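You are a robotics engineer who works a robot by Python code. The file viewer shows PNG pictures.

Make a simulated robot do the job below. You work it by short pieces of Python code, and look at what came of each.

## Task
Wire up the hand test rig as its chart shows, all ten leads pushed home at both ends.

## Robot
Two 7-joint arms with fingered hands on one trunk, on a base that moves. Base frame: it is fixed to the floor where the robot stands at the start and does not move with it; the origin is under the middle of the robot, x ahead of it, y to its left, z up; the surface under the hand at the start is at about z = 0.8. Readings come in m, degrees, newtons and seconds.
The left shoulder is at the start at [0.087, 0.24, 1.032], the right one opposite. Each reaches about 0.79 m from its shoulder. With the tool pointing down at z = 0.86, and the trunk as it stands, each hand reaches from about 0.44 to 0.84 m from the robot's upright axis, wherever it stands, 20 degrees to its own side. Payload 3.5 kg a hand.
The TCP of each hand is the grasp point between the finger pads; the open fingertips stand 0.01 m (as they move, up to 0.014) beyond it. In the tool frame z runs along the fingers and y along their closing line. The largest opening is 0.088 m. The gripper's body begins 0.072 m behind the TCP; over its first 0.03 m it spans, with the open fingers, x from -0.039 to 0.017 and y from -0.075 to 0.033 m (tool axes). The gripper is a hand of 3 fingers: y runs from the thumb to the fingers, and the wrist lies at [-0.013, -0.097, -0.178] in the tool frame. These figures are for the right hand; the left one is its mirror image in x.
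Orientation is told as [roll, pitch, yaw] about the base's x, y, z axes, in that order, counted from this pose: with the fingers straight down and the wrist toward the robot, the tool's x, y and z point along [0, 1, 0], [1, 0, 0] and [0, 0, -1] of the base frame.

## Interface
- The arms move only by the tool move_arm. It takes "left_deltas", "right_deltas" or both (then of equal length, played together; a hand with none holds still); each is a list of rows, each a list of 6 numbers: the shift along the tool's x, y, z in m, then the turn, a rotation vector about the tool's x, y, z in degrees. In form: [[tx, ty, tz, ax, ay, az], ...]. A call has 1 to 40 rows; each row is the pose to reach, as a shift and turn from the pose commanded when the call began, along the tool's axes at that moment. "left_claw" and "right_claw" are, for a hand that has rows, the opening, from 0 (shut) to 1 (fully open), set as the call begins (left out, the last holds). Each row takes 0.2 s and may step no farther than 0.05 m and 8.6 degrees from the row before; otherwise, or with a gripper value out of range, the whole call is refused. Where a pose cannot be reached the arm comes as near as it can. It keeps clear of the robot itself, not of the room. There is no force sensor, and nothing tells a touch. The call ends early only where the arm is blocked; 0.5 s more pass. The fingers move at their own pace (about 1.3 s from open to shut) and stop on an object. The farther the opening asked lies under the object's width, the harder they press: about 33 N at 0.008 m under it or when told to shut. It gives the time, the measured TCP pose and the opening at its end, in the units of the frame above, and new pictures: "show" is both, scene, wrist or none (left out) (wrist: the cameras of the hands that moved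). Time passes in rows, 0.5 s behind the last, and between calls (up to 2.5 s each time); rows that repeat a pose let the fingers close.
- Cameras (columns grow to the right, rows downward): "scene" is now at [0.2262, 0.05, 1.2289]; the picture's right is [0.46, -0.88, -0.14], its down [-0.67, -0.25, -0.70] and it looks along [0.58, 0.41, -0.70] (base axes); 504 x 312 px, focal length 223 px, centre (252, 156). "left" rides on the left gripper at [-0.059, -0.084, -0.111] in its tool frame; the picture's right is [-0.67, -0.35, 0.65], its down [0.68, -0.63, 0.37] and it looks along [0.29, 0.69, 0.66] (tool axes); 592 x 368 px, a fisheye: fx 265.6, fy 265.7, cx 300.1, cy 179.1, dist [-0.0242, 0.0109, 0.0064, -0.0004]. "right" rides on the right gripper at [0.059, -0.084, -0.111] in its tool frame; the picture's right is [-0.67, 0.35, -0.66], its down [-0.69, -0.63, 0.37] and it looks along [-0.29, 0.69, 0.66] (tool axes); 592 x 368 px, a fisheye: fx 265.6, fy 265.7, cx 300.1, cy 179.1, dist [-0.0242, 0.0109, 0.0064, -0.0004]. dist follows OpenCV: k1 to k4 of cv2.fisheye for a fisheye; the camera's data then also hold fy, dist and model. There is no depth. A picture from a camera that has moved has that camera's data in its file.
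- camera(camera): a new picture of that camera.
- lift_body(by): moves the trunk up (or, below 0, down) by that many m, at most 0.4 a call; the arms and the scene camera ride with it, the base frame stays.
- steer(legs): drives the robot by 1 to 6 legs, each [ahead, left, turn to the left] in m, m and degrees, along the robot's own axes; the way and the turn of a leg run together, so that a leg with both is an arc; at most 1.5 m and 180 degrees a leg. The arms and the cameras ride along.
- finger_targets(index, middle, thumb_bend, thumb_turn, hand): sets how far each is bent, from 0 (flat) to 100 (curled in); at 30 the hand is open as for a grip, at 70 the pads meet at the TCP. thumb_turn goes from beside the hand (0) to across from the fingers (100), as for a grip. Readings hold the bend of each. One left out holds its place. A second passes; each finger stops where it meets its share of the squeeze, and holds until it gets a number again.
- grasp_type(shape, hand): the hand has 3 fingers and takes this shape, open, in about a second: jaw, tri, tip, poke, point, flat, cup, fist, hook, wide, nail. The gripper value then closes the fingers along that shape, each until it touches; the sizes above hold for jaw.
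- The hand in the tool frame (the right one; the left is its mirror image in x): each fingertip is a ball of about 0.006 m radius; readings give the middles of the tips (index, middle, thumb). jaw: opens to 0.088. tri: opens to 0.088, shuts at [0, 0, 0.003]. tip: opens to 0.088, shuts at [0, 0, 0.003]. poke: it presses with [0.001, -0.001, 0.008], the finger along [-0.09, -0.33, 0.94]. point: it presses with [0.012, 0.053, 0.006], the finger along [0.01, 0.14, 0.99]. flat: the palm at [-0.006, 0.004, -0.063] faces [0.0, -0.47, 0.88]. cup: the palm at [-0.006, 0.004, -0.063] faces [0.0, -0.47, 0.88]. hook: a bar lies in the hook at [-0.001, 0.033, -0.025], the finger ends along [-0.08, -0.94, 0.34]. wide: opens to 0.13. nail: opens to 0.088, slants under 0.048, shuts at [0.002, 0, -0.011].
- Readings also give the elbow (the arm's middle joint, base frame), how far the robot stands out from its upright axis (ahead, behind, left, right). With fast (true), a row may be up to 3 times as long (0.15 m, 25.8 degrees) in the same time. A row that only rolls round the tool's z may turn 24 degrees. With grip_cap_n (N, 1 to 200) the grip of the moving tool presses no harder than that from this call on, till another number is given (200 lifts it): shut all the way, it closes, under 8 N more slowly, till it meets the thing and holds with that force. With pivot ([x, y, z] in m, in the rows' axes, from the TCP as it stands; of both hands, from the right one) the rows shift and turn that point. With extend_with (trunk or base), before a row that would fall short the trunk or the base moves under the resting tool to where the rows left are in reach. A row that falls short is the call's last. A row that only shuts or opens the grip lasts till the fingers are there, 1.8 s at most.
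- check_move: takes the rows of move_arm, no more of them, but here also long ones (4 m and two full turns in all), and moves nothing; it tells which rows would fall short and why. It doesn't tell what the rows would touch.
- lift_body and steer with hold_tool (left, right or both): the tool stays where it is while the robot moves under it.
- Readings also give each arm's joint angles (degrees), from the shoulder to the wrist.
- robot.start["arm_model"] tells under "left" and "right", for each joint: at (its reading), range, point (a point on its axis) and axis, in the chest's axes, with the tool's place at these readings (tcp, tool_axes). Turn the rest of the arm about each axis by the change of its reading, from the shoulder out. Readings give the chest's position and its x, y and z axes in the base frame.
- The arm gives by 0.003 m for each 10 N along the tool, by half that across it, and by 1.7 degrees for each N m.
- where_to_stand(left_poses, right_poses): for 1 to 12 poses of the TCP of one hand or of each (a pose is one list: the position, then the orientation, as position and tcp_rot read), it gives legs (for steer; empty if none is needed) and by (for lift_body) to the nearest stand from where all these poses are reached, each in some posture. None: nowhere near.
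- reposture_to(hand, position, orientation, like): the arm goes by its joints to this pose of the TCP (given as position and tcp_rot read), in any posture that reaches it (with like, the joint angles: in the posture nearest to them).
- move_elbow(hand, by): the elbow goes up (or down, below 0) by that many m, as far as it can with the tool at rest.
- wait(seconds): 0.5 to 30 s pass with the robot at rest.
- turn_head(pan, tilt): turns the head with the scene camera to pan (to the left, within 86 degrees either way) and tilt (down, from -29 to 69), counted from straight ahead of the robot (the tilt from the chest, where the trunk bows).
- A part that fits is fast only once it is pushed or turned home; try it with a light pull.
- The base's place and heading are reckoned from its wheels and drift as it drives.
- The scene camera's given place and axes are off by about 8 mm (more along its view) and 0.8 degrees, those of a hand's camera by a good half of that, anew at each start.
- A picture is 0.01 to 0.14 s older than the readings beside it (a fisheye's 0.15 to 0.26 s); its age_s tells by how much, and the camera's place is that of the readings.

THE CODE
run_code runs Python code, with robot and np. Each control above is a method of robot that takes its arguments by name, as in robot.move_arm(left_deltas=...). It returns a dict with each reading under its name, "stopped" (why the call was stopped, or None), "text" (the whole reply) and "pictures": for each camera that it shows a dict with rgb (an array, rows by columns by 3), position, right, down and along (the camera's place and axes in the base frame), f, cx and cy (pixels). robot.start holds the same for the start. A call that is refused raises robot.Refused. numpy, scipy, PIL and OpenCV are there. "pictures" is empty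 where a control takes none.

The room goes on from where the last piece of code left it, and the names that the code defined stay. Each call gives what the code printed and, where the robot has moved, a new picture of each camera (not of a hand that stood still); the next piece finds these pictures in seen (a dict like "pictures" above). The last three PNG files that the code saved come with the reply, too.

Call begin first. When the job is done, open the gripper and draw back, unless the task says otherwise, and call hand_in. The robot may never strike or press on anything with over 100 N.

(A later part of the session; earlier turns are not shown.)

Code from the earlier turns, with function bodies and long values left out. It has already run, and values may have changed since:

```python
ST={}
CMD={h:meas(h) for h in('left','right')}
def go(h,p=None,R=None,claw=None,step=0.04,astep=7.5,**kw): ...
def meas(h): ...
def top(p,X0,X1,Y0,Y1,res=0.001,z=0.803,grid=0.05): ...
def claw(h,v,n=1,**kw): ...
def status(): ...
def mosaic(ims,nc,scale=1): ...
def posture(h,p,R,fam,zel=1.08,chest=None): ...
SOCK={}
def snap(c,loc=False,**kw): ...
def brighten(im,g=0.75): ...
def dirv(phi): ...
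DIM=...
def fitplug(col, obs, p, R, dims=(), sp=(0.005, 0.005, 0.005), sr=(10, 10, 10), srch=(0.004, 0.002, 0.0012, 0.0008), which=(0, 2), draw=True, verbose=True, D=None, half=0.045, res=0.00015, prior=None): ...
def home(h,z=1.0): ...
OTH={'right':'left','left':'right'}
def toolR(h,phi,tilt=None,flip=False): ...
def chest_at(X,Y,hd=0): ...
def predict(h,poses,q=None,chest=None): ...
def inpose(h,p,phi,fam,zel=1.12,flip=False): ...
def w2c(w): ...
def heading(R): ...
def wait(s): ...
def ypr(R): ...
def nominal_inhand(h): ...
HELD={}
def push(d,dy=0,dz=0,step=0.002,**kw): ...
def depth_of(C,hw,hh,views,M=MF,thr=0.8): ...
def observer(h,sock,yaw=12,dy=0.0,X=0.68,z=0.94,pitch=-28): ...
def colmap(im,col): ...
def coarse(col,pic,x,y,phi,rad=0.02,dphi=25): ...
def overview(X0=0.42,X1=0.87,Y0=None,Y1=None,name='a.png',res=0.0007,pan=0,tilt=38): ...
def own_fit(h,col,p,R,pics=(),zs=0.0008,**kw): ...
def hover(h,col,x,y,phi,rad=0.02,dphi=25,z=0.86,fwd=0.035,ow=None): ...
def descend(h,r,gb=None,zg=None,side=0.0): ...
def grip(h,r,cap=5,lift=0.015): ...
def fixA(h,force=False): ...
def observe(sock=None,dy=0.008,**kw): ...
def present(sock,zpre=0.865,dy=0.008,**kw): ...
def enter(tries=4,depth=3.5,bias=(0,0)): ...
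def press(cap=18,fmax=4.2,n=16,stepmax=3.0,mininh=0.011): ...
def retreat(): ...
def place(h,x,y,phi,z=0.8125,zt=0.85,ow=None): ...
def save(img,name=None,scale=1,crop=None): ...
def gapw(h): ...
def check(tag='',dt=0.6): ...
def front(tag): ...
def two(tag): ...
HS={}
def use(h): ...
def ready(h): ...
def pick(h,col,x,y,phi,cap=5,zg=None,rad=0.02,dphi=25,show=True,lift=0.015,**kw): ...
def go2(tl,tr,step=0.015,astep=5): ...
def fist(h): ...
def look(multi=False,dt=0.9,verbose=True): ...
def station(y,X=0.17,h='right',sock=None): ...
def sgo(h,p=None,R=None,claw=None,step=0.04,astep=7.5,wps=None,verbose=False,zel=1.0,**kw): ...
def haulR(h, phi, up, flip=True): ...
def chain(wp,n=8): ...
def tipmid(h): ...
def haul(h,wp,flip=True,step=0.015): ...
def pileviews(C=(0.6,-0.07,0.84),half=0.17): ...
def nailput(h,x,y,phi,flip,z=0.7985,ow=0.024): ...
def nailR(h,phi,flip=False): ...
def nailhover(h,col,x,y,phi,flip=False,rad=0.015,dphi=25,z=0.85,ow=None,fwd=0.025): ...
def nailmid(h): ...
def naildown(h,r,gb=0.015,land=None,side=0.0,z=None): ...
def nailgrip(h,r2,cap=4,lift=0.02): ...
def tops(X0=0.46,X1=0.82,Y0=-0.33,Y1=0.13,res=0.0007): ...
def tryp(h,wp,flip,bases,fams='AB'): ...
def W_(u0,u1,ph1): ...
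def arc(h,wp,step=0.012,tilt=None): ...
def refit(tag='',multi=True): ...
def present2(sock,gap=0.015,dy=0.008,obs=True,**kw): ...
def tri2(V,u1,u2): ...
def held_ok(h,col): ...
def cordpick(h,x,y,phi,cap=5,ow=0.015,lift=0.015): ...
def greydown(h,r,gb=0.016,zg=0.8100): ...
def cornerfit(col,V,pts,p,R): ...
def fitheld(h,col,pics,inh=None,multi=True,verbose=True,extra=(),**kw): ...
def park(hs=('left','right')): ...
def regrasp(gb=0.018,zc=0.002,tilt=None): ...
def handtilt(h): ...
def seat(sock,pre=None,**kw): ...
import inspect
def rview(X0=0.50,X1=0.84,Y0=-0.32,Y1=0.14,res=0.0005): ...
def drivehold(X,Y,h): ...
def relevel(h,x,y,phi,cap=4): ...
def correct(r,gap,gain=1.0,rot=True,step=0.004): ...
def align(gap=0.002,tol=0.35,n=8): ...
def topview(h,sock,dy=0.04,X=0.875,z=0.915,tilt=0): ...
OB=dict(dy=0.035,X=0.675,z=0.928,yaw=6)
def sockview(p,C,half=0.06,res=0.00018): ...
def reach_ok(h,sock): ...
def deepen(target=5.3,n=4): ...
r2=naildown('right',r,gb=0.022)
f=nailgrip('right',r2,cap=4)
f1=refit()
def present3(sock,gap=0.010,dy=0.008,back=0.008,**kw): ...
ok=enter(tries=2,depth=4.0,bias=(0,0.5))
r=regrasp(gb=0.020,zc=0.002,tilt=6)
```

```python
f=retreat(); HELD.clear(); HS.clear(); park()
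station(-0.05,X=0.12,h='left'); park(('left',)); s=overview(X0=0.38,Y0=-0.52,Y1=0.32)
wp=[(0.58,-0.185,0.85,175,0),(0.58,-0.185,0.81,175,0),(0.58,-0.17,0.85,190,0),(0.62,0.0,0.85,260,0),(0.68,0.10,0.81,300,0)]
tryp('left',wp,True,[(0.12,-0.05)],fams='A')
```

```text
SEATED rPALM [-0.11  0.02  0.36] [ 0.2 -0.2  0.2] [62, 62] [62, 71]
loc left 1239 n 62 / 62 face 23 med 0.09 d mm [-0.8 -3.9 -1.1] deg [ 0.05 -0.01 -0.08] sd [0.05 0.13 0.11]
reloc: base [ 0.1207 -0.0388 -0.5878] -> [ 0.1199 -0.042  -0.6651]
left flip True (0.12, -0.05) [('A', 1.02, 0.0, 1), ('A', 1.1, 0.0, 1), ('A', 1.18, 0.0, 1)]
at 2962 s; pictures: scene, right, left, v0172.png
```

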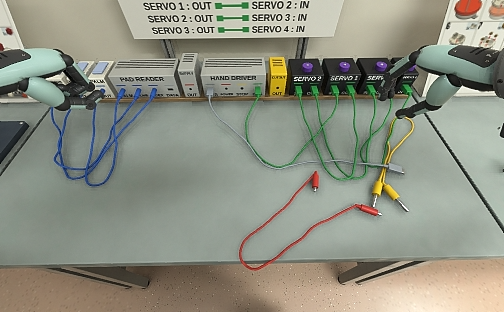

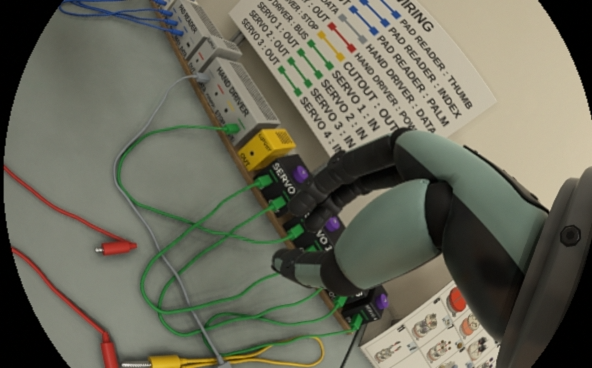

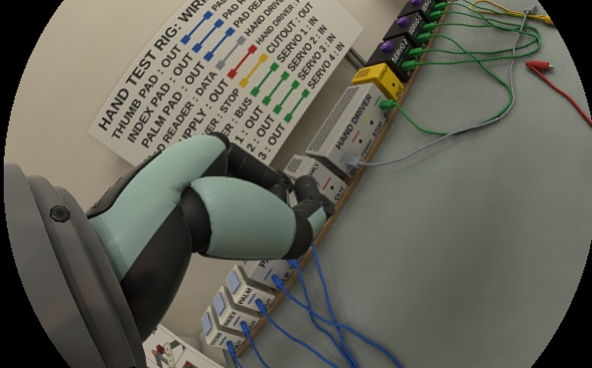

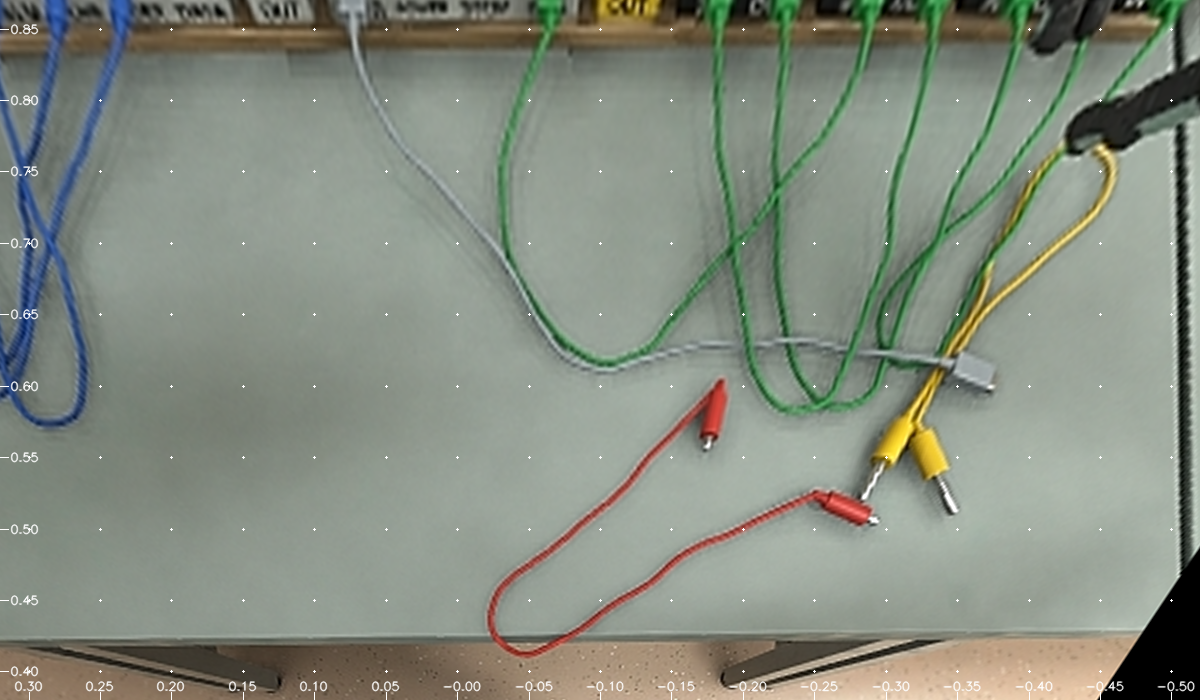

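```python
wp=[(0.58,-0.185,0.85,175,0),(0.58,-0.185,0.81,175,0),(0.60,-0.16,0.85,190,0),(0.68,-0.02,0.85,240,0),(0.72,0.10,0.81,290,0)]
tryp('left',wp,True,[(0.12,-0.05),(0.07,-0.05),(0.07,-0.12),(0.12,-0.15),(0.03,-0.08)],fams='A')
wp=[(0.58,-0.185,0.85,-185,0),(0.58,-0.185,0.81,-185,0),(0.60,-0.16,0.85,-170,0),(0.68,-0.02,0.85,-90,0),(0.76,0.10,0.84,0,0),(0.83,0.11,0.845,0,0)]
tryp('left',wp,False,[(0.12,-0.05),(0.17,-0.05),(0.17,0.0),(0.17,-0.10)],fams='B')
```

```text
left flip True (0.12, -0.05) [('A', 1.02, 0.0, 1), ('A', 1.1, 0.0, 1), ('A', 1.18, 0.0, 1)]
left flip True (0.07, -0.05) [('A', 1.02, 0.004, 1), ('A', 1.1, 0.004, 1), ('A', 1.18, 0.004, 1)]
left flip True (0.07, -0.12) [('A', 1.02, 0.008, 1), ('A', 1.1, 0.008, 1), ('A', 1.18, 0.008, 1)]
left flip True (0.12, -0.15) [('A', 1.02, 0.0, 1), ('A', 1.1, 0.0, 1), ('A', 1.18, 0.0, 1)]
left flip True (0.03, -0.08) [('A', 1.02, 0.022, 1), ('A', 1.1, 0.022, 1), ('A', 1.18, 0.0, 1)]
left flip False (0.12, -0.05) []
left flip False (0.17, -0.05) []
left flip False (0.17, 0.0) []
left flip False (0.17, -0.1) []
at 2962 s; pictures: none, as the robot has not moved
```

```python
def jpath(h,wp,flip,fam,zel,base,tilt=None):
    ch=chest_at(*base); ps=[(p,toolR(h,a+(180 if flip else 0),tilt)) for p,a,u in chain(wp,25)]
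    q=posture(h,ps[0][0],ps[0][1],fam,zel,ch)
    if q is None: print('no posture'); return
    for a in predict(h,ps,q,ch): print(a[0].round(0),round(a[1],3),a[2].round(2))
wp=[(0.58,-0.185,0.85,175,0),(0.58,-0.185,0.81,175,0),(0.60,-0.16,0.85,190,0),(0.68,-0.02,0.85,240,0),(0.72,0.10,0.81,290,0)]
jpath('left',wp,True,'A',1.1,(0.12,-0.05))
wp=[(0.58,-0.185,0.85,175,0),(0.58,-0.185,0.81,175,0),(0.60,-0.16,0.85,165,0),(0.68,-0.02,0.85,110,0),(0.72,0.10,0.81,55,0)]
print(); jpath('right',wp,True,'A',1.1,(0.12,-0.05))
```

```text
. -139.   12.  -67.] 0.0 [0.46 0.14 1.26]
[ 150.   28. -146.  107. -136.   13.  -70.] 0.0 [0.46 0.14 1.25]
[ 150.   28. -146.  107. -133.   15.  -73.] 0.0 [0.46 0.15 1.25]
[ 150.   29. -146.  107. -132.   16.  -73.] 0.0 [0.46 0.15 1.25]
[ 150.   29. -146.  107. -131.   18.  -73.] 0.0 [0.46 0.15 1.25]
[ 149.   29. -146.  107. -130.   19.  -74.] 0.0 [0.47 0.15 1.25]
[ 149.   29. -146.  107. -129.   21.  -74.] 0.0 [0.47 0.15 1.25]
[ 149.   30. -146.  107. -129.   22.  -74.] 0.0 [0.47 0.15 1.25]
[ 148.   30. -146.  107. -128.   23.  -74.] 0.0 [0.47 0.16 1.25]
[ 148.   30. -146.  107. -127.   25.  -74.] 0.0 [0.47 0.16 1.25]
[ 148.   30. -146.  107. -127.   26.  -74.] 0.0 [0.47 0.16 1.25]
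[ 147.   30. -146.  107. -126.   27.  -74.] 0.0 [0.47 0.16 1.24]
[ 147.   31. -146.  107. -125.   29.  -74.] 0.0 [0.47 0.16 1.24]
[ 147.   31. -146.  107. -125.   30.  -74.] 0.0 [0.47 0.16 1.24]
[ 146.   31. -146.  107. -124.   31.  -74.] 0.0 [0.48 0.16 1.24]
[ 146.   31. -146.  107. -123.   32.  -74.] 0.0 [0.48 0.17 1.24]
[ 145.   31. -146.  106. -123.   33.  -74.] 0.0 [0.48 0.17 1.24]
[ 145.   32. -146.  106. -122.   35.  -74.] 0.0 [0.48 0.17 1.23]
[ 144.   32. -146.  106. -121.   36.  -74.] 0.0 [0.48 0.17 1.23]
[ 144.   32. -146.  105. -121.   37.  -74.] 0.0 [0.48 0.17 1.23]
[ 144.   32. -146.  105. -120.   38.  -74.] 0.0 [0.48 0.17 1.23]
[ 143.   32. -146.  104. -119.   39.  -74.] 0.0 [0.48 0.17 1.23]
[ 143.   32. -146.  104. -118.   40.  -74.] 0.0 [0.49 0.17 1.23]
[ 142.   32. -146.  104. -118.   41.  -74.] 0.0 [0.49 0.18 1.22]
[ 142.   33. -146.  103. -117.   42.  -74.] 0.0 [0.49 0.18 1.22]
[ 141.   33. -146.  102. -116.   43.  -74.] 0.0 [0.49 0.18 1.22]
[ 141.   33. -146.  102. -115.   44.  -73.] 0.0 [0.49 0.18 1.22]
[ 140.   33. -146.  101. -115.   46.  -73.] 0.0 [0.49 0.18 1.22]

[100.  79. -87. 122. 121. -46. -19.] 0.0 [ 0.42 -0.52  1.1 ]
[100.  79. -87. 122. 121. -46. -19.] 0.0 [ 0.42 -0.52  1.1 ]
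[100.  79. -87. 122. 120. -46. -19.] 0.0 [ 0.42 -0.52  1.1 ]
[ 99.  79. -87. 122. 120. -46. -19.] 0.0 [ 0.42 -0.52  1.1 ]
[ 99.  79. -87. 122. 120. -45. -19.] 0.0 [ 0.43 -0.52  1.1 ]
[ 99.  79. -88. 122. 120. -45. -19.] 0.0 [ 0.43 -0.52  1.1 ]
[ 99.  79. -88. 122. 119. -45. -19.] 0.0 [ 0.43 -0.52  1.1 ]
[ 99.  79. -88. 122. 119. -45. -19.] 0.0 [ 0.43 -0.52  1.09]
[ 98.  79. -88. 122. 119. -45. -19.] 0.0 [ 0.43 -0.52  1.09]
[ 98.  78. -88. 122. 119. -44. -20.] 0.0 [ 0.43 -0.52  1.09]
[ 98.  78. -88. 122. 118. -44. -20.] 0.0 [ 0.43 -0.52  1.09]
[ 98.  78. -88. 122. 118. -44. -20.] 0.0 [ 0.43 -0.52  1.09]
[ 98.  78. -88. 122. 118. -44. -20.] 0.0 [ 0.43 -0.52  1.09]
[ 98.  78. -88. 122. 118. -44. -20.] 0.0 [ 0.43 -0.52  1.09]
[ 97.  78. -88. 122. 117. -43. -20.] 0.0 [ 0.43 -0.52  1.09]
[ 97.  78. -88. 122. 117. -43. -20.] 0.0 [ 0.43 -0.52  1.09]
[ 97.  78. -88. 122. 117. -43. -20.] 0.0 [ 0.43 -0.52  1.09]
[ 97.  78. -89. 121. 117. -43. -20.] 0.0 [ 0.43 -0.52  1.09]
[ 97.  78. -89. 121. 116. -43. -20.] 0.0 [ 0.43 -0.51  1.09]
[ 97.  77. -89. 121. 116. -42. -20.] 0.0 [ 0.43 -0.51  1.09]
[ 96.  77. -89. 121. 116. -42. -20.] 0.0 [ 0.43 -0.51  1.08]
[ 96.  77. -89. 121. 115. -42. -20.] 0.0 [ 0.43 -0.51  1.08]
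[ 96.  77. -89. 121. 115. -42. -20.] 0.0 [ 0.43 -0.51  1.08]
[ 96.  77. -89. 121. 115. -42. -20.] 0.0 [ 0.43 -0.51  1.08]
[ 96.  77. -89. 121. 115. -42. -20.] 0.0 [ 0.43 -0.51  1.08]
[ 96.  77. -89. 121. 114. -41. -19.] 0.0 [ 0.43 -0.51  1.08]
[ 96.  77. -89. 121. 114. -41. -19.] 0.0 [ 0.43 -0.51  1.08]
[ 97.  77. -89. 121. 114. -41. -18.] 0.0 [ 0.43 -0.51  1.08]
[ 97.  77. -89. 121. 114. -41. -17.] 0.0 [ 0.43 -0.51  1.09]
[ 97.  77. -89. 121. 113. -41. -16.] 0.0 [ 0.43 -0.51  1.09]
[ 98.  76. -89. 121. 113. -41. -15.] 0.0 [ 0.43 -0.51  1.09]
[ 98.  76. -90. 121. 113. -41. -14.] 0.0 [ 0.43 -0.51  1.09]
[ 98.  76. -90. 121. 112. -41. -13.] 0.0 [ 0.44 -0.51  1.09]
[ 99.  76. -90. 121. 112. -42. -13.] 0.0 [ 0.44 -0.51  1.09]
[ 99.  76. -90. 121. 112. -42. -12.] 0.0 [ 0.44 -0.51  1.09]
[ 99.  76. -90. 121. 111. -42. -11.] 0.0 [ 0.44 -0.51  1.09]
[100.  76. -90. 121. 111. -42. -10.] 0.0 [ 0.44 -0.51  1.09]
[100.  76. -90. 121. 111. -42.  -9.] 0.0 [ 0.44 -0.51  1.09]
[100.  76. -90. 121. 111. -42.  -8.] 0.0 [ 0.44 -0.51  1.1 ]
[101.  76. -90. 121. 110. -42.  -7.] 0.0 [ 0.44 -0.5   1.1 ]
[101.  75. -90. 121. 110. -42.  -7.] 0.0 [ 0.44 -0.5   1.1 ]
[101.  75. -90. 121. 110. -42.  -6.] 0.0 [ 0.44 -0.5   1.1 ]
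[102.  75. -90. 121. 110. -42.  -5.] 0.0 [ 0.44 -0.5   1.1 ]
[102.  75. -90. 121. 109. -42.  -4.] 0.0 [ 0.44 -0.5   1.1 ]
[102.  75. -90. 121. 109. -42.  -3.] 0.0 [ 0.44 -0.5   1.1 ]
[103.  75. -90. 121. 109. -42.  -2.] 0.0 [ 0.44 -0.5   1.1 ]
[103.  75. -90. 121. 109. -42.  -1.] 0.0 [ 0.44 -0.5   1.1 ]
[103.  75. -90. 121. 108. -42.  -1.] 0.0 [ 0.44 -0.5   1.1 ]
[104.  75. -90. 121. 108. -42.   0.] 0.0 [ 0.44 -0.5   1.11]
[104.  74. -90. 121. 108. -42.   1.] 0.0 [ 0.44 -0.5   1.11]
[105.  73. -91. 121. 104. -42.   6.] 0.0 [ 0.45 -0.49  1.11]
[106.  72. -92. 121. 101. -42.  12.] 0.0 [ 0.45 -0.49  1.11]
[107.  71. -92. 121.  98. -42.  17.] 0.0 [ 0.46 -0.48  1.11]
[107.  70. -93. 120.  95. -42.  22.] 0.0 [ 0.46 -0.48  1.11]
[108.  68. -93. 120.  92. -43.  27.] 0.0 [ 0.47 -0.47  1.11]
[108.  67. -93. 120.  90. -44.  33.] 0.0 [ 0.47 -0.47  1.11]
[109.  66. -93. 119.  87. -45.  37.] 0.0 [ 0.47 -0.46  1.11]
[109.  64. -93. 119.  85. -46.  42.] 0.0 [ 0.48 -0.45  1.11]
[109.  63. -93. 119.  84. -47.  47.] 0.0 [ 0.48 -0.45  1.11]
[110.  62. -93. 118.  82. -49.  51.] 0.0 [ 0.49 -0.44  1.11]
[110.  60. -93. 117.  81. -50.  56.] 0.0 [ 0.49 -0.44  1.11]
[111.  59. -93. 117.  80. -52.  60.] 0.0 [ 0.5  -0.43  1.11]
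[111.  57. -94. 116.  79. -54.  64.] 0.0 [ 0.5  -0.42  1.11]
[111.  56. -94. 115.  78. -55.  67.] 0.0 [ 0.5  -0.41  1.11]
[112.  54. -94. 114.  78. -57.  71.] 0.0 [ 0.51 -0.41  1.11]
[112.  53. -94. 113.  78. -59.  74.] 0.0 [ 0.51 -0.4   1.11]
[113.  51. -94. 112.  78. -60.  78.] 0.0 [ 0.51 -0.39  1.12]
[113.  49. -94. 111.  78. -62.  81.] 0.0 [ 0.52 -0.38  1.12]
[114.  48. -94. 110.  78. -64.  84.] 0.0 [ 0.52 -0.37  1.12]
[114.  46. -95. 108.  79. -65.  87.] 0.0 [ 0.52 -0.36  1.12]
[115.  44. -95. 107.  79. -67.  89.] 0.0 [ 0.52 -0.36  1.12]
[115.  43. -95. 105.  80. -68.  92.] 0.0 [ 0.53 -0.35  1.12]
[116.  41. -95. 104.  80. -70.  94.] 0.0 [ 0.53 -0.34  1.12]
[116.  39. -95. 102.  81. -71.  97.] 0.0 [ 0.53 -0.33  1.12]
[117.  38. -96. 100.  82. -72.  99.] 0.0 [ 0.53 -0.32  1.12]
[117.  36. -96.  99.  83. -74. 102.] 0.0 [ 0.53 -0.31  1.12]
[118.  34. -96.  97.  84. -75. 104.] 0.0 [ 0.53 -0.3   1.12]
[118.  33. -97.  96.  85. -76. 107.] 0.0 [ 0.53 -0.29  1.12]
[118.  31. -97.  94.  86. -78. 109.] 0.0 [ 0.53 -0.28  1.12]
[119.  29. -98.  92.  87. -79. 111.] 0.0 [ 0.53 -0.27  1.12]
[119.  28. -98.  91.  88. -80. 113.] 0.0 [ 0.53 -0.27  1.12]
[119.  26. -98.  89.  89. -81. 115.] 0.0 [ 0.53 -0.26  1.12]
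[120.  24. -99.  87.  90. -82. 117.] 0.0 [ 0.53 -0.25  1.12]
[120.  23. -99.  84.  92. -84. 119.] 0.0 [ 0.53 -0.24  1.11]
[120.  21. -99.  82.  93. -85. 120.] 0.0 [ 0.53 -0.23  1.11]
[120.  19. -99.  80.  95. -86. 122.] 0.0 [ 0.53 -0.22  1.11]
[ 120.   17. -100.   77.   96.  -87.  123.] 0.0 [ 0.53 -0.21  1.11]
[ 120.   15. -100.   74.   97.  -88.  124.] 0.0 [ 0.52 -0.2   1.1 ]
[ 120.   13. -100.   72.   99.  -89.  126.] 0.0 [ 0.52 -0.19  1.1 ]
[ 120.   11. -100.   68.  100.  -90.  127.] 0.0 [ 0.52 -0.18  1.1 ]
[ 120.    9. -100.   65.  102.  -92.  128.] 0.0 [ 0.52 -0.17  1.09]
[ 120.    7. -101.   62.  103.  -93.  128.] 0.0 [ 0.51 -0.16  1.09]
[ 120.    5. -101.   58.  105.  -94.  129.] 0.0 [ 0.51 -0.15  1.08]
[ 120.    3. -101.   54.  106.  -95.  130.] 0.0 [ 0.5  -0.14  1.08]
[ 119.   -0. -101.   49.  107.  -97.  130.] 0.0 [ 0.5  -0.13  1.07]
[ 119.   -3. -101.   44.  109.  -98.  130.] 0.0 [ 0.49 -0.12  1.06]
[ 118.   -6. -100.   38.  110.  -99.  129.] 0.0 [ 0.48 -0.11  1.06]
[ 117.  -10. -100.   30.  110. -100.  127.] 0.0 [ 0.47 -0.09  1.04]
[ 115.  -19. -100.   11.  110. -100.  120.] 0.001 [ 0.44 -0.06  1.02]
[ 115.  -16.  -97.   20.  108. -103.  127.] 0.009 [ 0.46 -0.07  1.03]
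at 2962 s; pictures: none, as the robot has not moved
```

```python
wp=[(0.58,-0.185,0.85,175,0),(0.58,-0.185,0.81,175,0),(0.60,-0.16,0.85,190,0),(0.68,-0.02,0.85,240,0),(0.70,0.08,0.81,290,0)]
tryp('left',wp,True,[(0.10,-0.25),(0.05,-0.25),(0.10,-0.32)],fams='A')
wp=[(0.58,-0.185,0.85,175,0),(0.58,-0.185,0.81,175,0),(0.60,-0.16,0.85,190,0),(0.68,-0.02,0.85,240,0),(0.70,0.08,0.81,280,0)]
tryp('right',wp,False,[(0.12,-0.05),(0.10,0.05),(0.10,0.15),(0.05,0.05)],fams='B')
```

```text
left flip True (0.1, -0.25) [('A', 1.02, 0.0, 32), ('A', 1.1, 0.024, 1), ('A', 1.18, 0.024, 1)]
left flip True (0.05, -0.25) [('A', 1.02, 0.0, 29), ('A', 1.1, 0.03, 1), ('A', 1.18, 0.03, 1)]
left flip True (0.1, -0.32) [('A', 1.02, 0.0, 27), ('A', 1.1, 0.0, 17)]
right flip False (0.12, -0.05) [('B', 1.02, 0.0, 1), ('B', 1.1, 0.0, 14), ('B', 1.18, 0.0, 32)]
right flip False (0.1, 0.05) [('B', 1.02, 0.0, 1), ('B', 1.1, 0.0, 9), ('B', 1.18, 0.0, 28)]
right flip False (0.1, 0.15) [('B', 1.1, 0.0, 5), ('B', 1.18, 0.0, 20)]
right flip False (0.05, 0.05) [('B', 1.02, 0.0, 1), ('B', 1.1, 0.0, 10), ('B', 1.18, 0.0, 23)]
at 2962 s; pictures: none, as the robot has not moved
```

```python
inpose('right',np.array([0.57,-0.185,0.94]),175,'B',1.18)
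r=hover('right','red',0.583,-0.18,172,rad=0.012,dphi=20,ow=0.0215,fwd=0.03)
print(r['p'],ypr(r['R']),r['ninl'],r['n']); save(mosaic(r['ims'],1)); status()
```

```text
right [ 0.5719 -0.1836  0.9405] [ -4.3   0.1 -95. ] [129.9, 49.6, -95.6, 108.0, -124.7, 145.8, -66.2] [ 0.4919 -0.3569  1.1843]
fit red p [ 0.5648 -0.1804  0.8075] ypr [165.8  -0.9   0. ] sd mm [0.27 0.4  0.68] deg [0.02 1.89 1.14] inl [71] of [97] {}
coarse score 0.63
[ 0.5648 -0.1804  0.8075] [165.7976  -0.9309   0.0179] [71] [97]
left [0.6004 0.1795 1.0017] [ -0.4 -15.  -24.8] cmderr [0.5 1.6 1.7] w 0.0808 fist q [119.8, 108.0, -84.1, 138.5, 95.4, -54.8, 59.3] elb [0.294 0.471 1.141]
right [ 0.555  -0.176   0.8608] [ -4.2  -0.1 -98. ] cmderr [ 1.7 -0.1  0.8] w 0.0233 tri q [118.4, 45.4, -94.5, 110.8, -124.6, 137.6, -49.7] elb [ 0.519 -0.353  1.132]
base [ 0.1199 -0.042  -0.6651] chest [ 0.1791 -0.0426  1.0364] t 2968.3
at 2968 s; pictures: scene, right, v0173.png
```

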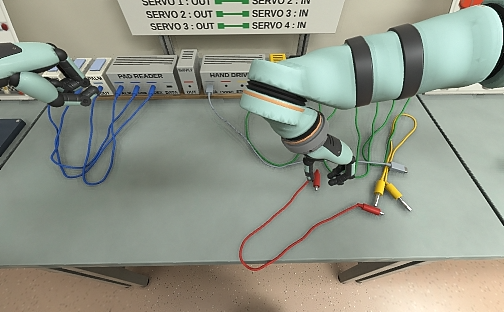

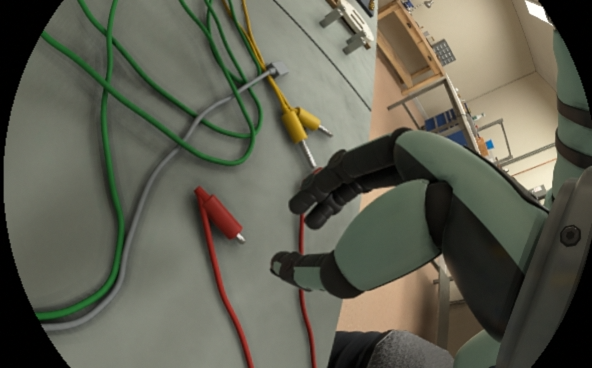

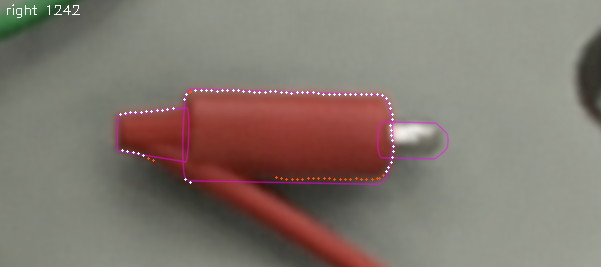

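```python
h='right'; phi=heading(r['R']); R=toolR(h,phi)
gp=r['p']+dirv(phi)*0.002; gp[2]=0.826; sgo(h,gp,R,step=0.012,claw=w2c(0.019)); wait(0.9)
r2=own_fit(h,'red',r['p'],r['R'],srch=(0.002,0.0015,0.001)); d=r2['p']+dirv(phi)*0.002-r2['T'][0]; d[2]=0; print(d*1e3)
gp=CMD[h][0]+0.8*d; go(h,[gp[0],gp[1],0.8112],None,step=0.004,verbose=False); wait(0.5); print(meas(h)[0])
gp=gp-dirv(phi)*0.016; go(h,[gp[0],gp[1],0.8112],None,step=0.003,verbose=False); wait(0.8); print(meas(h)[0])
r3=own_fit(h,'red',r2['p'],r2['R']); T=r3['T']; print('front in tool',(T[1].T@(r3['p']-T[0])*1e3).round(1))
save(mosaic(r2['ims']+r3['ims'],2))
```

```text
fit red p [ 0.5643 -0.1804  0.8067] ypr [166.   -1.3   0. ] sd mm [0.29 0.31 0.48] deg [0.01 2.11 1.44] inl [83] of [97] {}
[-1.5644  0.1199  0.    ]
[ 0.5615 -0.1801  0.811 ]
[ 0.5764 -0.1861  0.8112]
fit red p [ 0.5665 -0.1822  0.8067] ypr [169.2  -1.5  -0.1] sd mm [0.78 0.7  0.78] deg [0.1  3.69 2.64] inl [6] of [11] {}
front in tool [-9.8 -0.8  5.1]
at 2974 s; pictures: scene, right, v0174.png
```

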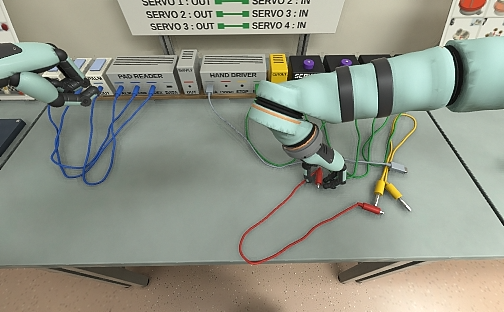

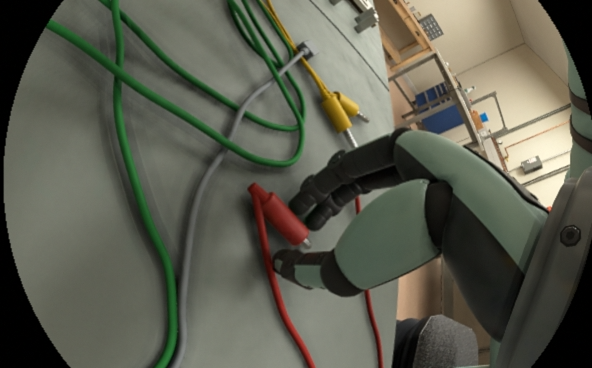

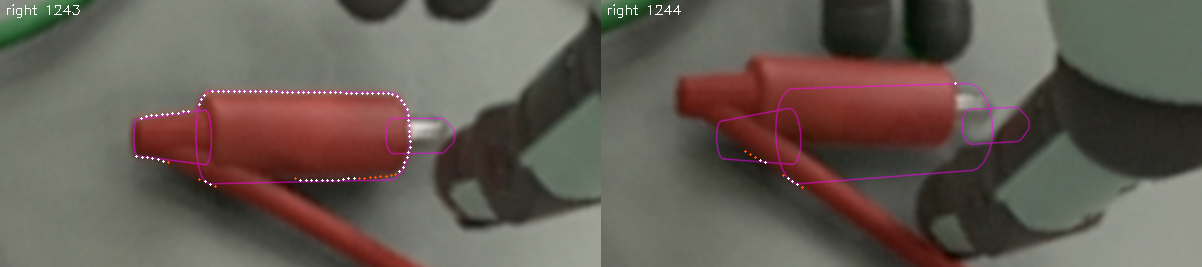

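```python
go(h,CMD[h][0]-dirv(phi)*0.002+[0,0,-0.0004],None,verbose=False)
claw(h,0,n=6,grip_cap_n=3.5,verbose=False); wait(0.4); print(ST['right_gripper_width'],ST['right_fingertips']); a0=snap(h)
p0=CMD[h][0]
arc(h,[(p0[0]-0.002,p0[1]+0.004,0.816,phi+3),(0.565,-0.15,0.817,195),(0.565,-0.11,0.817,235)],step=0.01); wait(0.5)
print(ST['right_gripper_width']); a1=snap(h); save(mosaic([a0['rgb'],a1['rgb']],2)); status()
```

```text
0.0083 [[0.0065, 0.0086, 0.0025], [-0.0076, 0.0078, 0.003], [-0.0002, -0.0122, 0.0028]]
0.0066
left [0.6004 0.1796 1.0016] [ -0.4 -15.  -24.8] cmderr [0.6 1.7 1.6] w 0.0808 fist q [120.4, 108.2, -83.7, 138.5, 96.4, -55.4, 59.2] elb [0.293 0.473 1.137]
right [ 0.5641 -0.1104  0.817 ] [ -4.3   0.1 -35.1] cmderr [-0.9 -0.4 -0. ] w 0.0066 tri q [122.9, 37.2, -101.9, 123.0, -141.5, 114.0, -72.8] elb [ 0.523 -0.306  1.136]
base [ 0.1199 -0.042  -0.6651] chest [ 0.1807 -0.042   1.0327] t 2981.0
at 2981 s; pictures: scene, right, v0175.png
```

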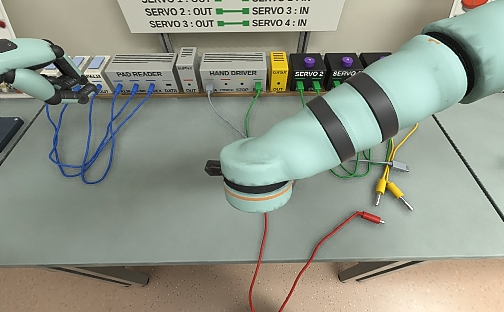

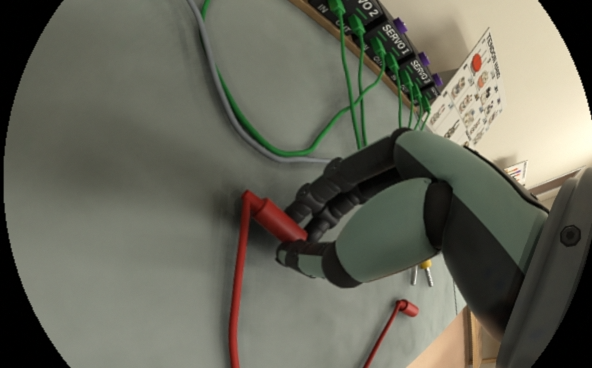

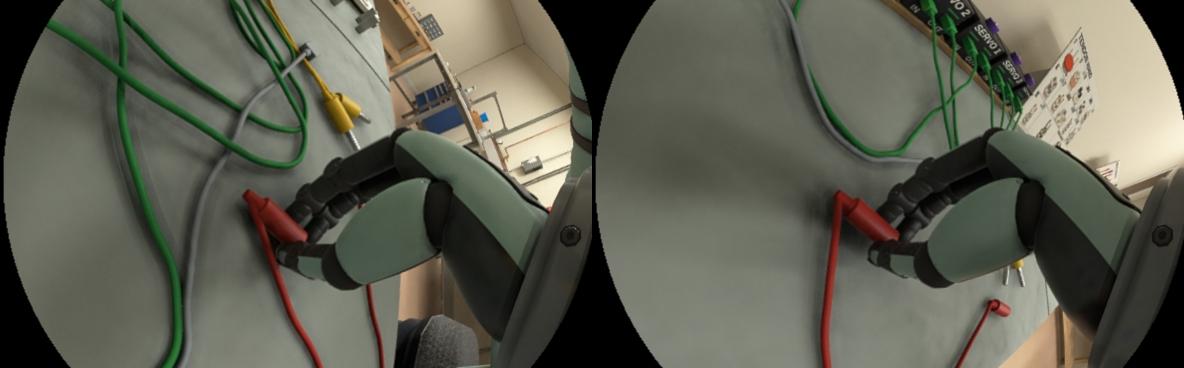

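```python
arc(h,[(0.585,-0.075,0.821,250),(0.63,-0.015,0.821,270),(0.68,0.04,0.819,285)],step=0.008); wait(0.5)
print(ST['right_gripper_width']); status(); save(tops(0.34,0.87,-0.35,0.25))
```

```text
0.0052
left [0.6005 0.1796 1.0016] [ -0.4 -15.  -24.8] cmderr [0.7 1.6 1.6] w 0.0808 fist q [119.8, 107.9, -84.2, 138.6, 95.2, -54.8, 59.5] elb [0.292 0.473 1.141]
right [0.6802 0.0408 0.8193] [-4.   0.1 14.8] cmderr [0.2 0.8 0.3] w 0.0052 tri q [116.9, 25.3, -96.1, 90.8, -140.1, 76.8, -115.8] elb [ 0.536 -0.249  1.097]
base [ 0.1199 -0.042  -0.6651] chest [ 0.1801 -0.0414  1.0363] t 2987.2
at 2987 s; pictures: scene, right, v0176.png
```

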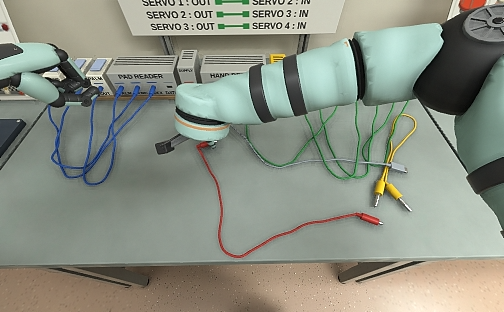

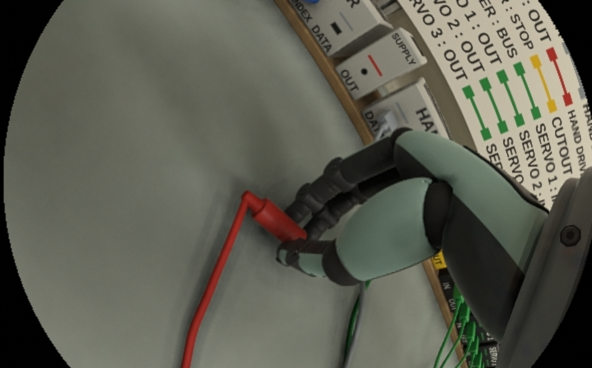

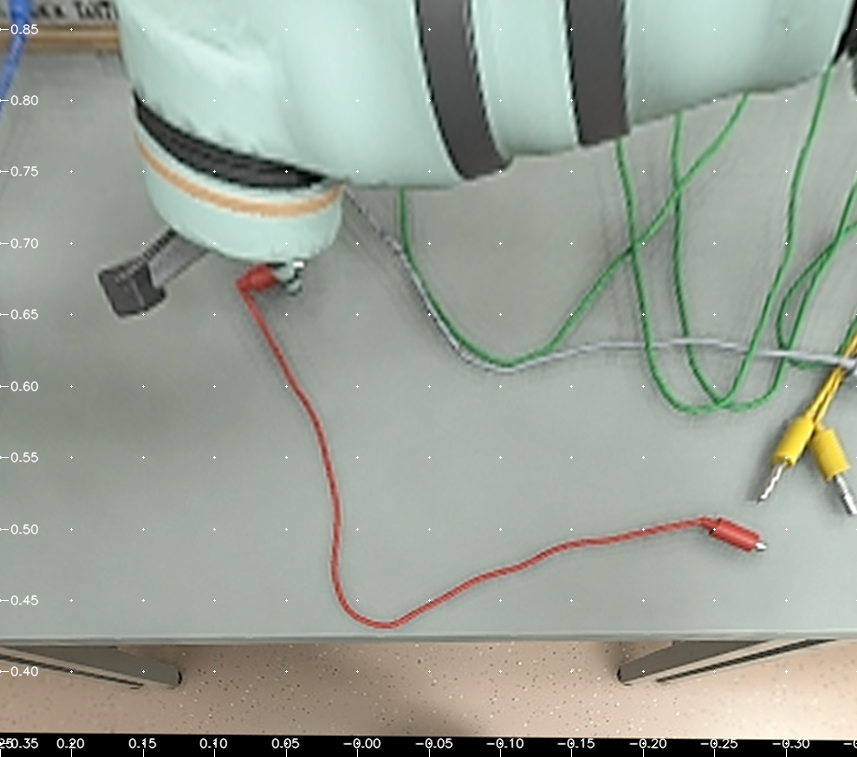

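```python
arc(h,[(0.70,0.06,0.814,292),(0.765,0.115,0.814,312)],step=0.008)
go(h,[0.758,0.113,0.8115],None,verbose=False); wait(0.4); print(ST['right_gripper_width'])
claw(h,w2c(0.022),n=3,verbose=False); wait(0.5); go(h,CMD[h][0]+[0,0,0.05],None,step=0.012,verbose=False); wait(0.8)
a=snap(h); save(brighten(top(a,0.62,0.86,-0.02,0.24,res=0.0004,z=0.807))); status(); save(tops(0.40,0.87,-0.35,0.25))
```

```text
0.0052
left [0.6005 0.1796 1.0016] [ -0.4 -15.  -24.8] cmderr [0.7 1.6 1.6] w 0.0808 fist q [119.8, 107.9, -84.1, 138.6, 95.2, -54.8, 59.6] elb [0.292 0.473 1.141]
right [0.7572 0.1135 0.8615] [-4.1  0.1 41.8] cmderr [-0.8  0.5 -0. ] w 0.0229 tri q [115.1, 13.4, -86.9, 54.3, -113.1, 58.6, -167.1] elb [ 0.525 -0.193  1.07 ]
base [ 0.1199 -0.042  -0.6651] chest [ 0.1802 -0.0412  1.0363] t 2998.3
at 2998 s; pictures: scene, right, v0177.png, v0178.png
```

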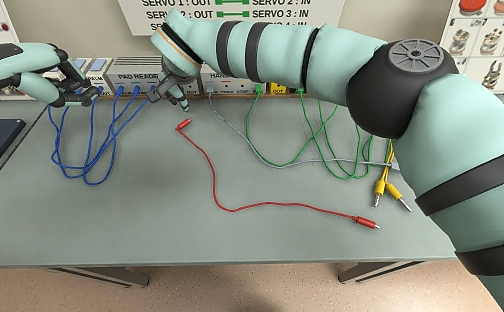

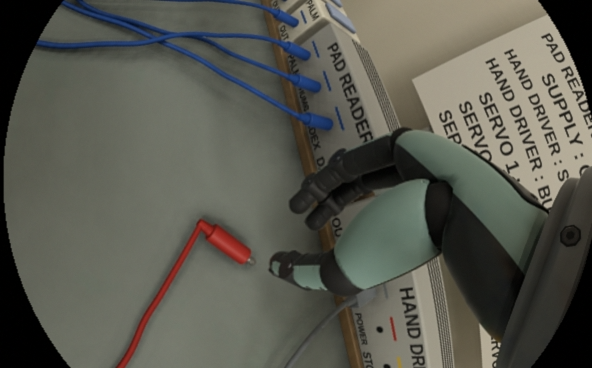

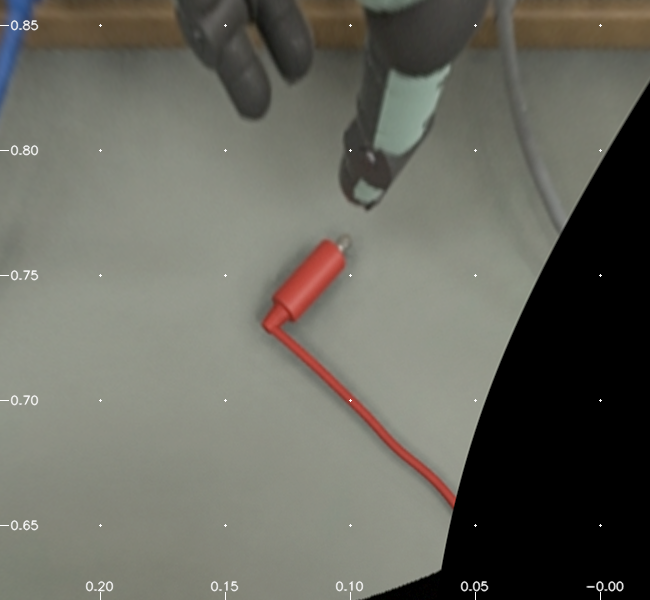

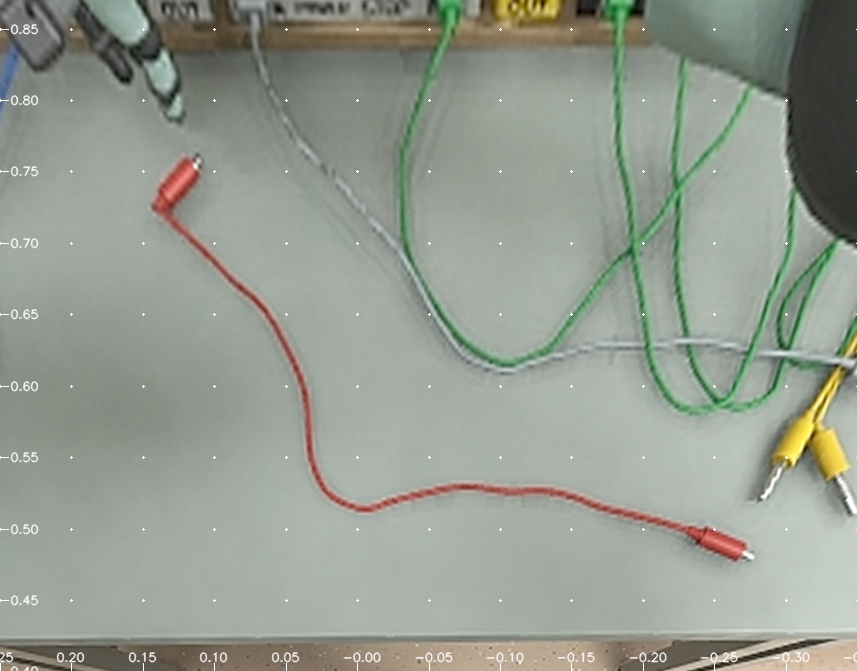

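```python
sgo('right',[0.70,0.0,0.95],toolR('right',280)); fixA('right',True)
station(0.19,X=0.165,h='left'); wait(0.5); b=snap('left',True); sgo('left',*home('left'))
sgo('right',[0.74,0.08,0.92],toolR('right',-40))
r=hover('right','red',0.748,0.117,-40,ow=0.024)
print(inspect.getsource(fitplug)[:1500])
rr=fitplug('red',[(r['pic'],None,None)],r['p'],r['R'],dims=('W','L'),sp=(0.003,0.003,0.0003),srch=(0.0015,0.001))
save(mosaic(r['ims']+rr['ims'],2))
```

```text
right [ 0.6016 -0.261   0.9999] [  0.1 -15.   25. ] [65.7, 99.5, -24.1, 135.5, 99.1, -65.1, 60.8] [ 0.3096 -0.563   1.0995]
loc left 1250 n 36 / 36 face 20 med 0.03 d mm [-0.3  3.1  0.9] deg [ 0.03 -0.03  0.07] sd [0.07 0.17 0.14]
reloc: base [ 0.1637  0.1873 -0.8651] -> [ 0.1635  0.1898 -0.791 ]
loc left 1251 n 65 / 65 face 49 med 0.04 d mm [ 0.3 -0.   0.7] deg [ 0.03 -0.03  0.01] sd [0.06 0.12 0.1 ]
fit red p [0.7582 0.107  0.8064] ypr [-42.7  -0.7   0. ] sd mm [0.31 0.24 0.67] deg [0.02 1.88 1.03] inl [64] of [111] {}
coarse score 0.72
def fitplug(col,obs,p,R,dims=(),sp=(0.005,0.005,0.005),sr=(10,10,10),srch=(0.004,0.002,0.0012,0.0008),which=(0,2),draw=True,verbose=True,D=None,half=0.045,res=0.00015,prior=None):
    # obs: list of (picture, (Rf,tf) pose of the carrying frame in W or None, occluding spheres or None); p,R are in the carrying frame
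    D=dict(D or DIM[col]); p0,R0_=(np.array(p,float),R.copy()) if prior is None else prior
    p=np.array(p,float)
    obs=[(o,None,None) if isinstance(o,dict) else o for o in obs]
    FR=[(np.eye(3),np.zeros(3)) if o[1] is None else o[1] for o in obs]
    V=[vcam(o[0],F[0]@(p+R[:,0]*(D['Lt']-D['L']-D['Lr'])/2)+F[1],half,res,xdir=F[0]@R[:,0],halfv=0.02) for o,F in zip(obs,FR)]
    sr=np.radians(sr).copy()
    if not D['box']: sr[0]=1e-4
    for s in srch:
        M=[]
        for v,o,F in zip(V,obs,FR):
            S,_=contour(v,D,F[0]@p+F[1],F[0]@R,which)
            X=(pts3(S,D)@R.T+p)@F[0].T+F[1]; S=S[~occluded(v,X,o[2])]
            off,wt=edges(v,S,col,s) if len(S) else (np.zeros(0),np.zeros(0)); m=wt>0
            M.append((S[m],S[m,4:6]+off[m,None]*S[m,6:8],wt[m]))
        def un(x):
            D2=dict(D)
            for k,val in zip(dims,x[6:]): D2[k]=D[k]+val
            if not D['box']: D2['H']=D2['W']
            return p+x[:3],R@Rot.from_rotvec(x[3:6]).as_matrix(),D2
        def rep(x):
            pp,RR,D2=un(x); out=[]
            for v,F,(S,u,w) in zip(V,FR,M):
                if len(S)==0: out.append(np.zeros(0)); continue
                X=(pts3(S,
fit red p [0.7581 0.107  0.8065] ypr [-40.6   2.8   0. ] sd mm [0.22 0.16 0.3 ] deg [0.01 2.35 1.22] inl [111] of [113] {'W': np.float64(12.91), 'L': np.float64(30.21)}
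at 3019 s; pictures: scene, right, left, v0179.png
```

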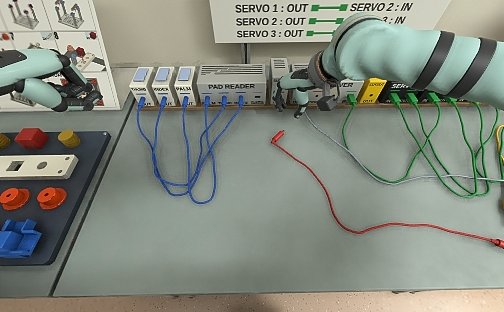

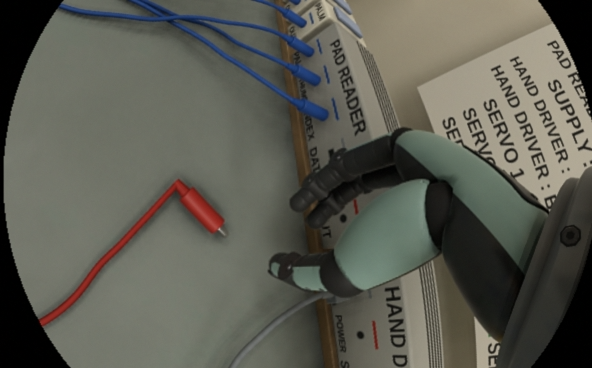

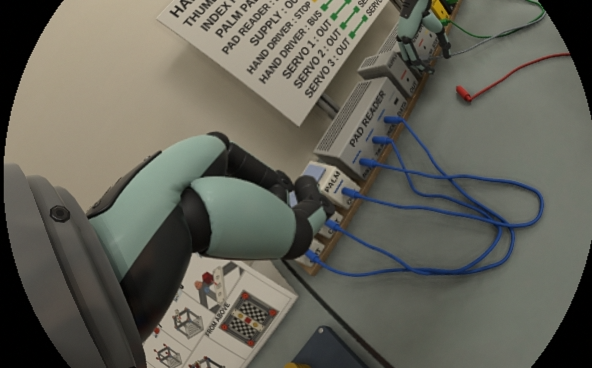

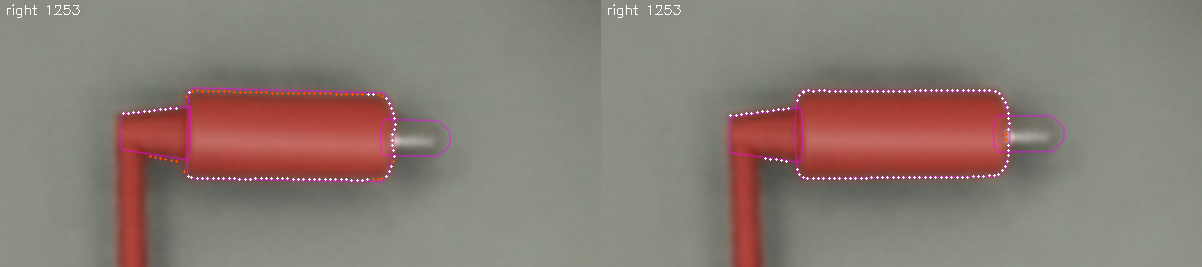

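```python
DIM['red'].update(W=0.0128,H=0.0128,L=0.030,Lt=0.0097)
r=own_fit('right','red',rr['p'],rr['R'])
r2=descend('right',r,gb=0.017,zg=0.8098); print(meas('right')[0])
f=grip('right',r2,cap=3.5,lift=0.010); HS['right']=dict(HELD)
for k in range(3): f=refit('t%d'%k,multi=False); print(ST['right_fingertips'])
save(mosaic(f['ims'],1))
```

```text
fit red p [0.7576 0.1069 0.8072] ypr [-40.3   3.4   0.1] sd mm [0.24 0.21 0.55] deg [0.01 1.92 1.  ] inl [110] of [112] {}
fit red p [0.757  0.1072 0.8077] ypr [-39.    4.    0.1] sd mm [0.39 0.35 0.48] deg [0.01 1.59 1.26] inl [77] of [79] {}
xy error mm [-1.9  0.8  0. ]
[0.743  0.1197 0.8113]
w 0.007 [[0.0073, 0.011, 0.004], [-0.0065, 0.0099, 0.0039], [0.0009, -0.0108, 0.0029]] inh [-16.3  -1.4   3.9] ypr [-39.5   3.3   0.1] inl [53] [53]
t0 w 0.007 centre [-1.4 -1.7  1.8] axis [-0.99 -0.    0.12] ypr [-40.   3.   0.] [52] [52]
[[0.0073, 0.011, 0.004], [-0.0065, 0.0099, 0.0039], [0.0009, -0.0108, 0.0029]]
t1 w 0.007 centre [-1.4 -2.1  1.2] axis [-0.99 -0.    0.11] ypr [-40.2   2.    0. ] [53] [54]
[[0.0073, 0.011, 0.004], [-0.0065, 0.0099, 0.0039], [0.0003, -0.0113, 0.0039]]
t2 w 0.007 centre [-1.4 -2.2  1.1] axis [-1.   -0.02  0.09] ypr [-41.    0.9   0. ] [54] [54]
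[[0.0073, 0.011, 0.004], [-0.0065, 0.0099, 0.0039], [0.0003, -0.0113, 0.0039]]
at 3030 s; pictures: scene, right, v0180.png
```

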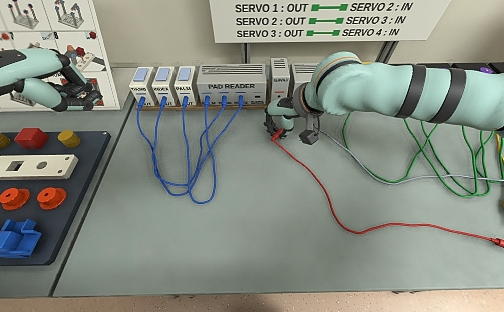

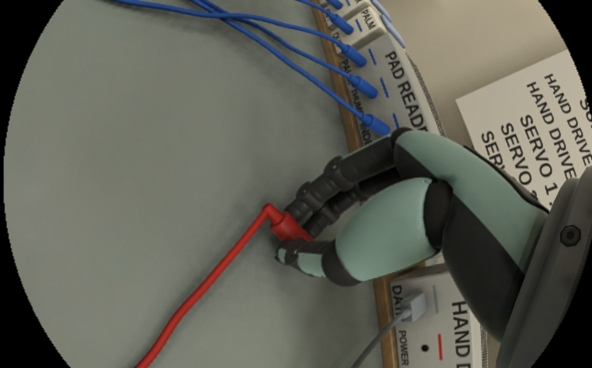

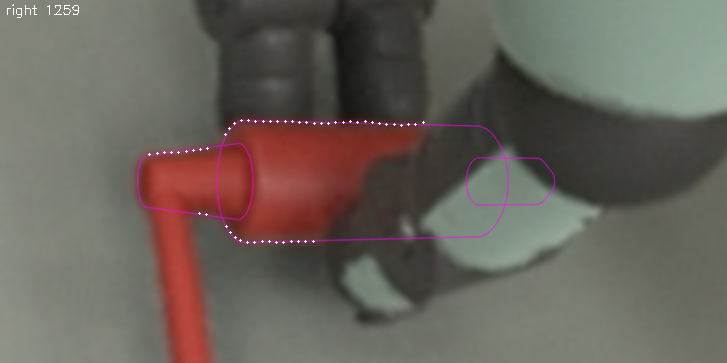

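```python
arc('right',[(0.765,0.125,0.835,-20),(0.795,0.125,0.842,0),(0.80,0.11,0.843,0)],step=0.01)
HELD['sock']='supply'; fixA('left'); observe('supply',dy=0.015); r=look(multi=True)
correct(r,0.006); r=look(); print(handtilt('right'))
save(mosaic(r['ims'],2))
```

```text
tip [-22.25   0.12  -1.96] ypr [0.7 0.3 0.3] gap 32.0 inh [-17.5  -0.3   5.1] hand-cmd [ 0.3  0.5 -0.1] inl [61, 47] [61, 69] loc 3 35 w 0.006
tip [-6.08 -0.31 -0.96] ypr [-0.5  1.6  0.3] gap 15.8 inh [-16.9  -0.4   5.5] hand-cmd [ 0.7  0.5 -0.4] inl [58, 37] [58, 51] loc 0 42 w 0.0061
4.0
at 3042 s; pictures: scene, right, left, v0181.png
```

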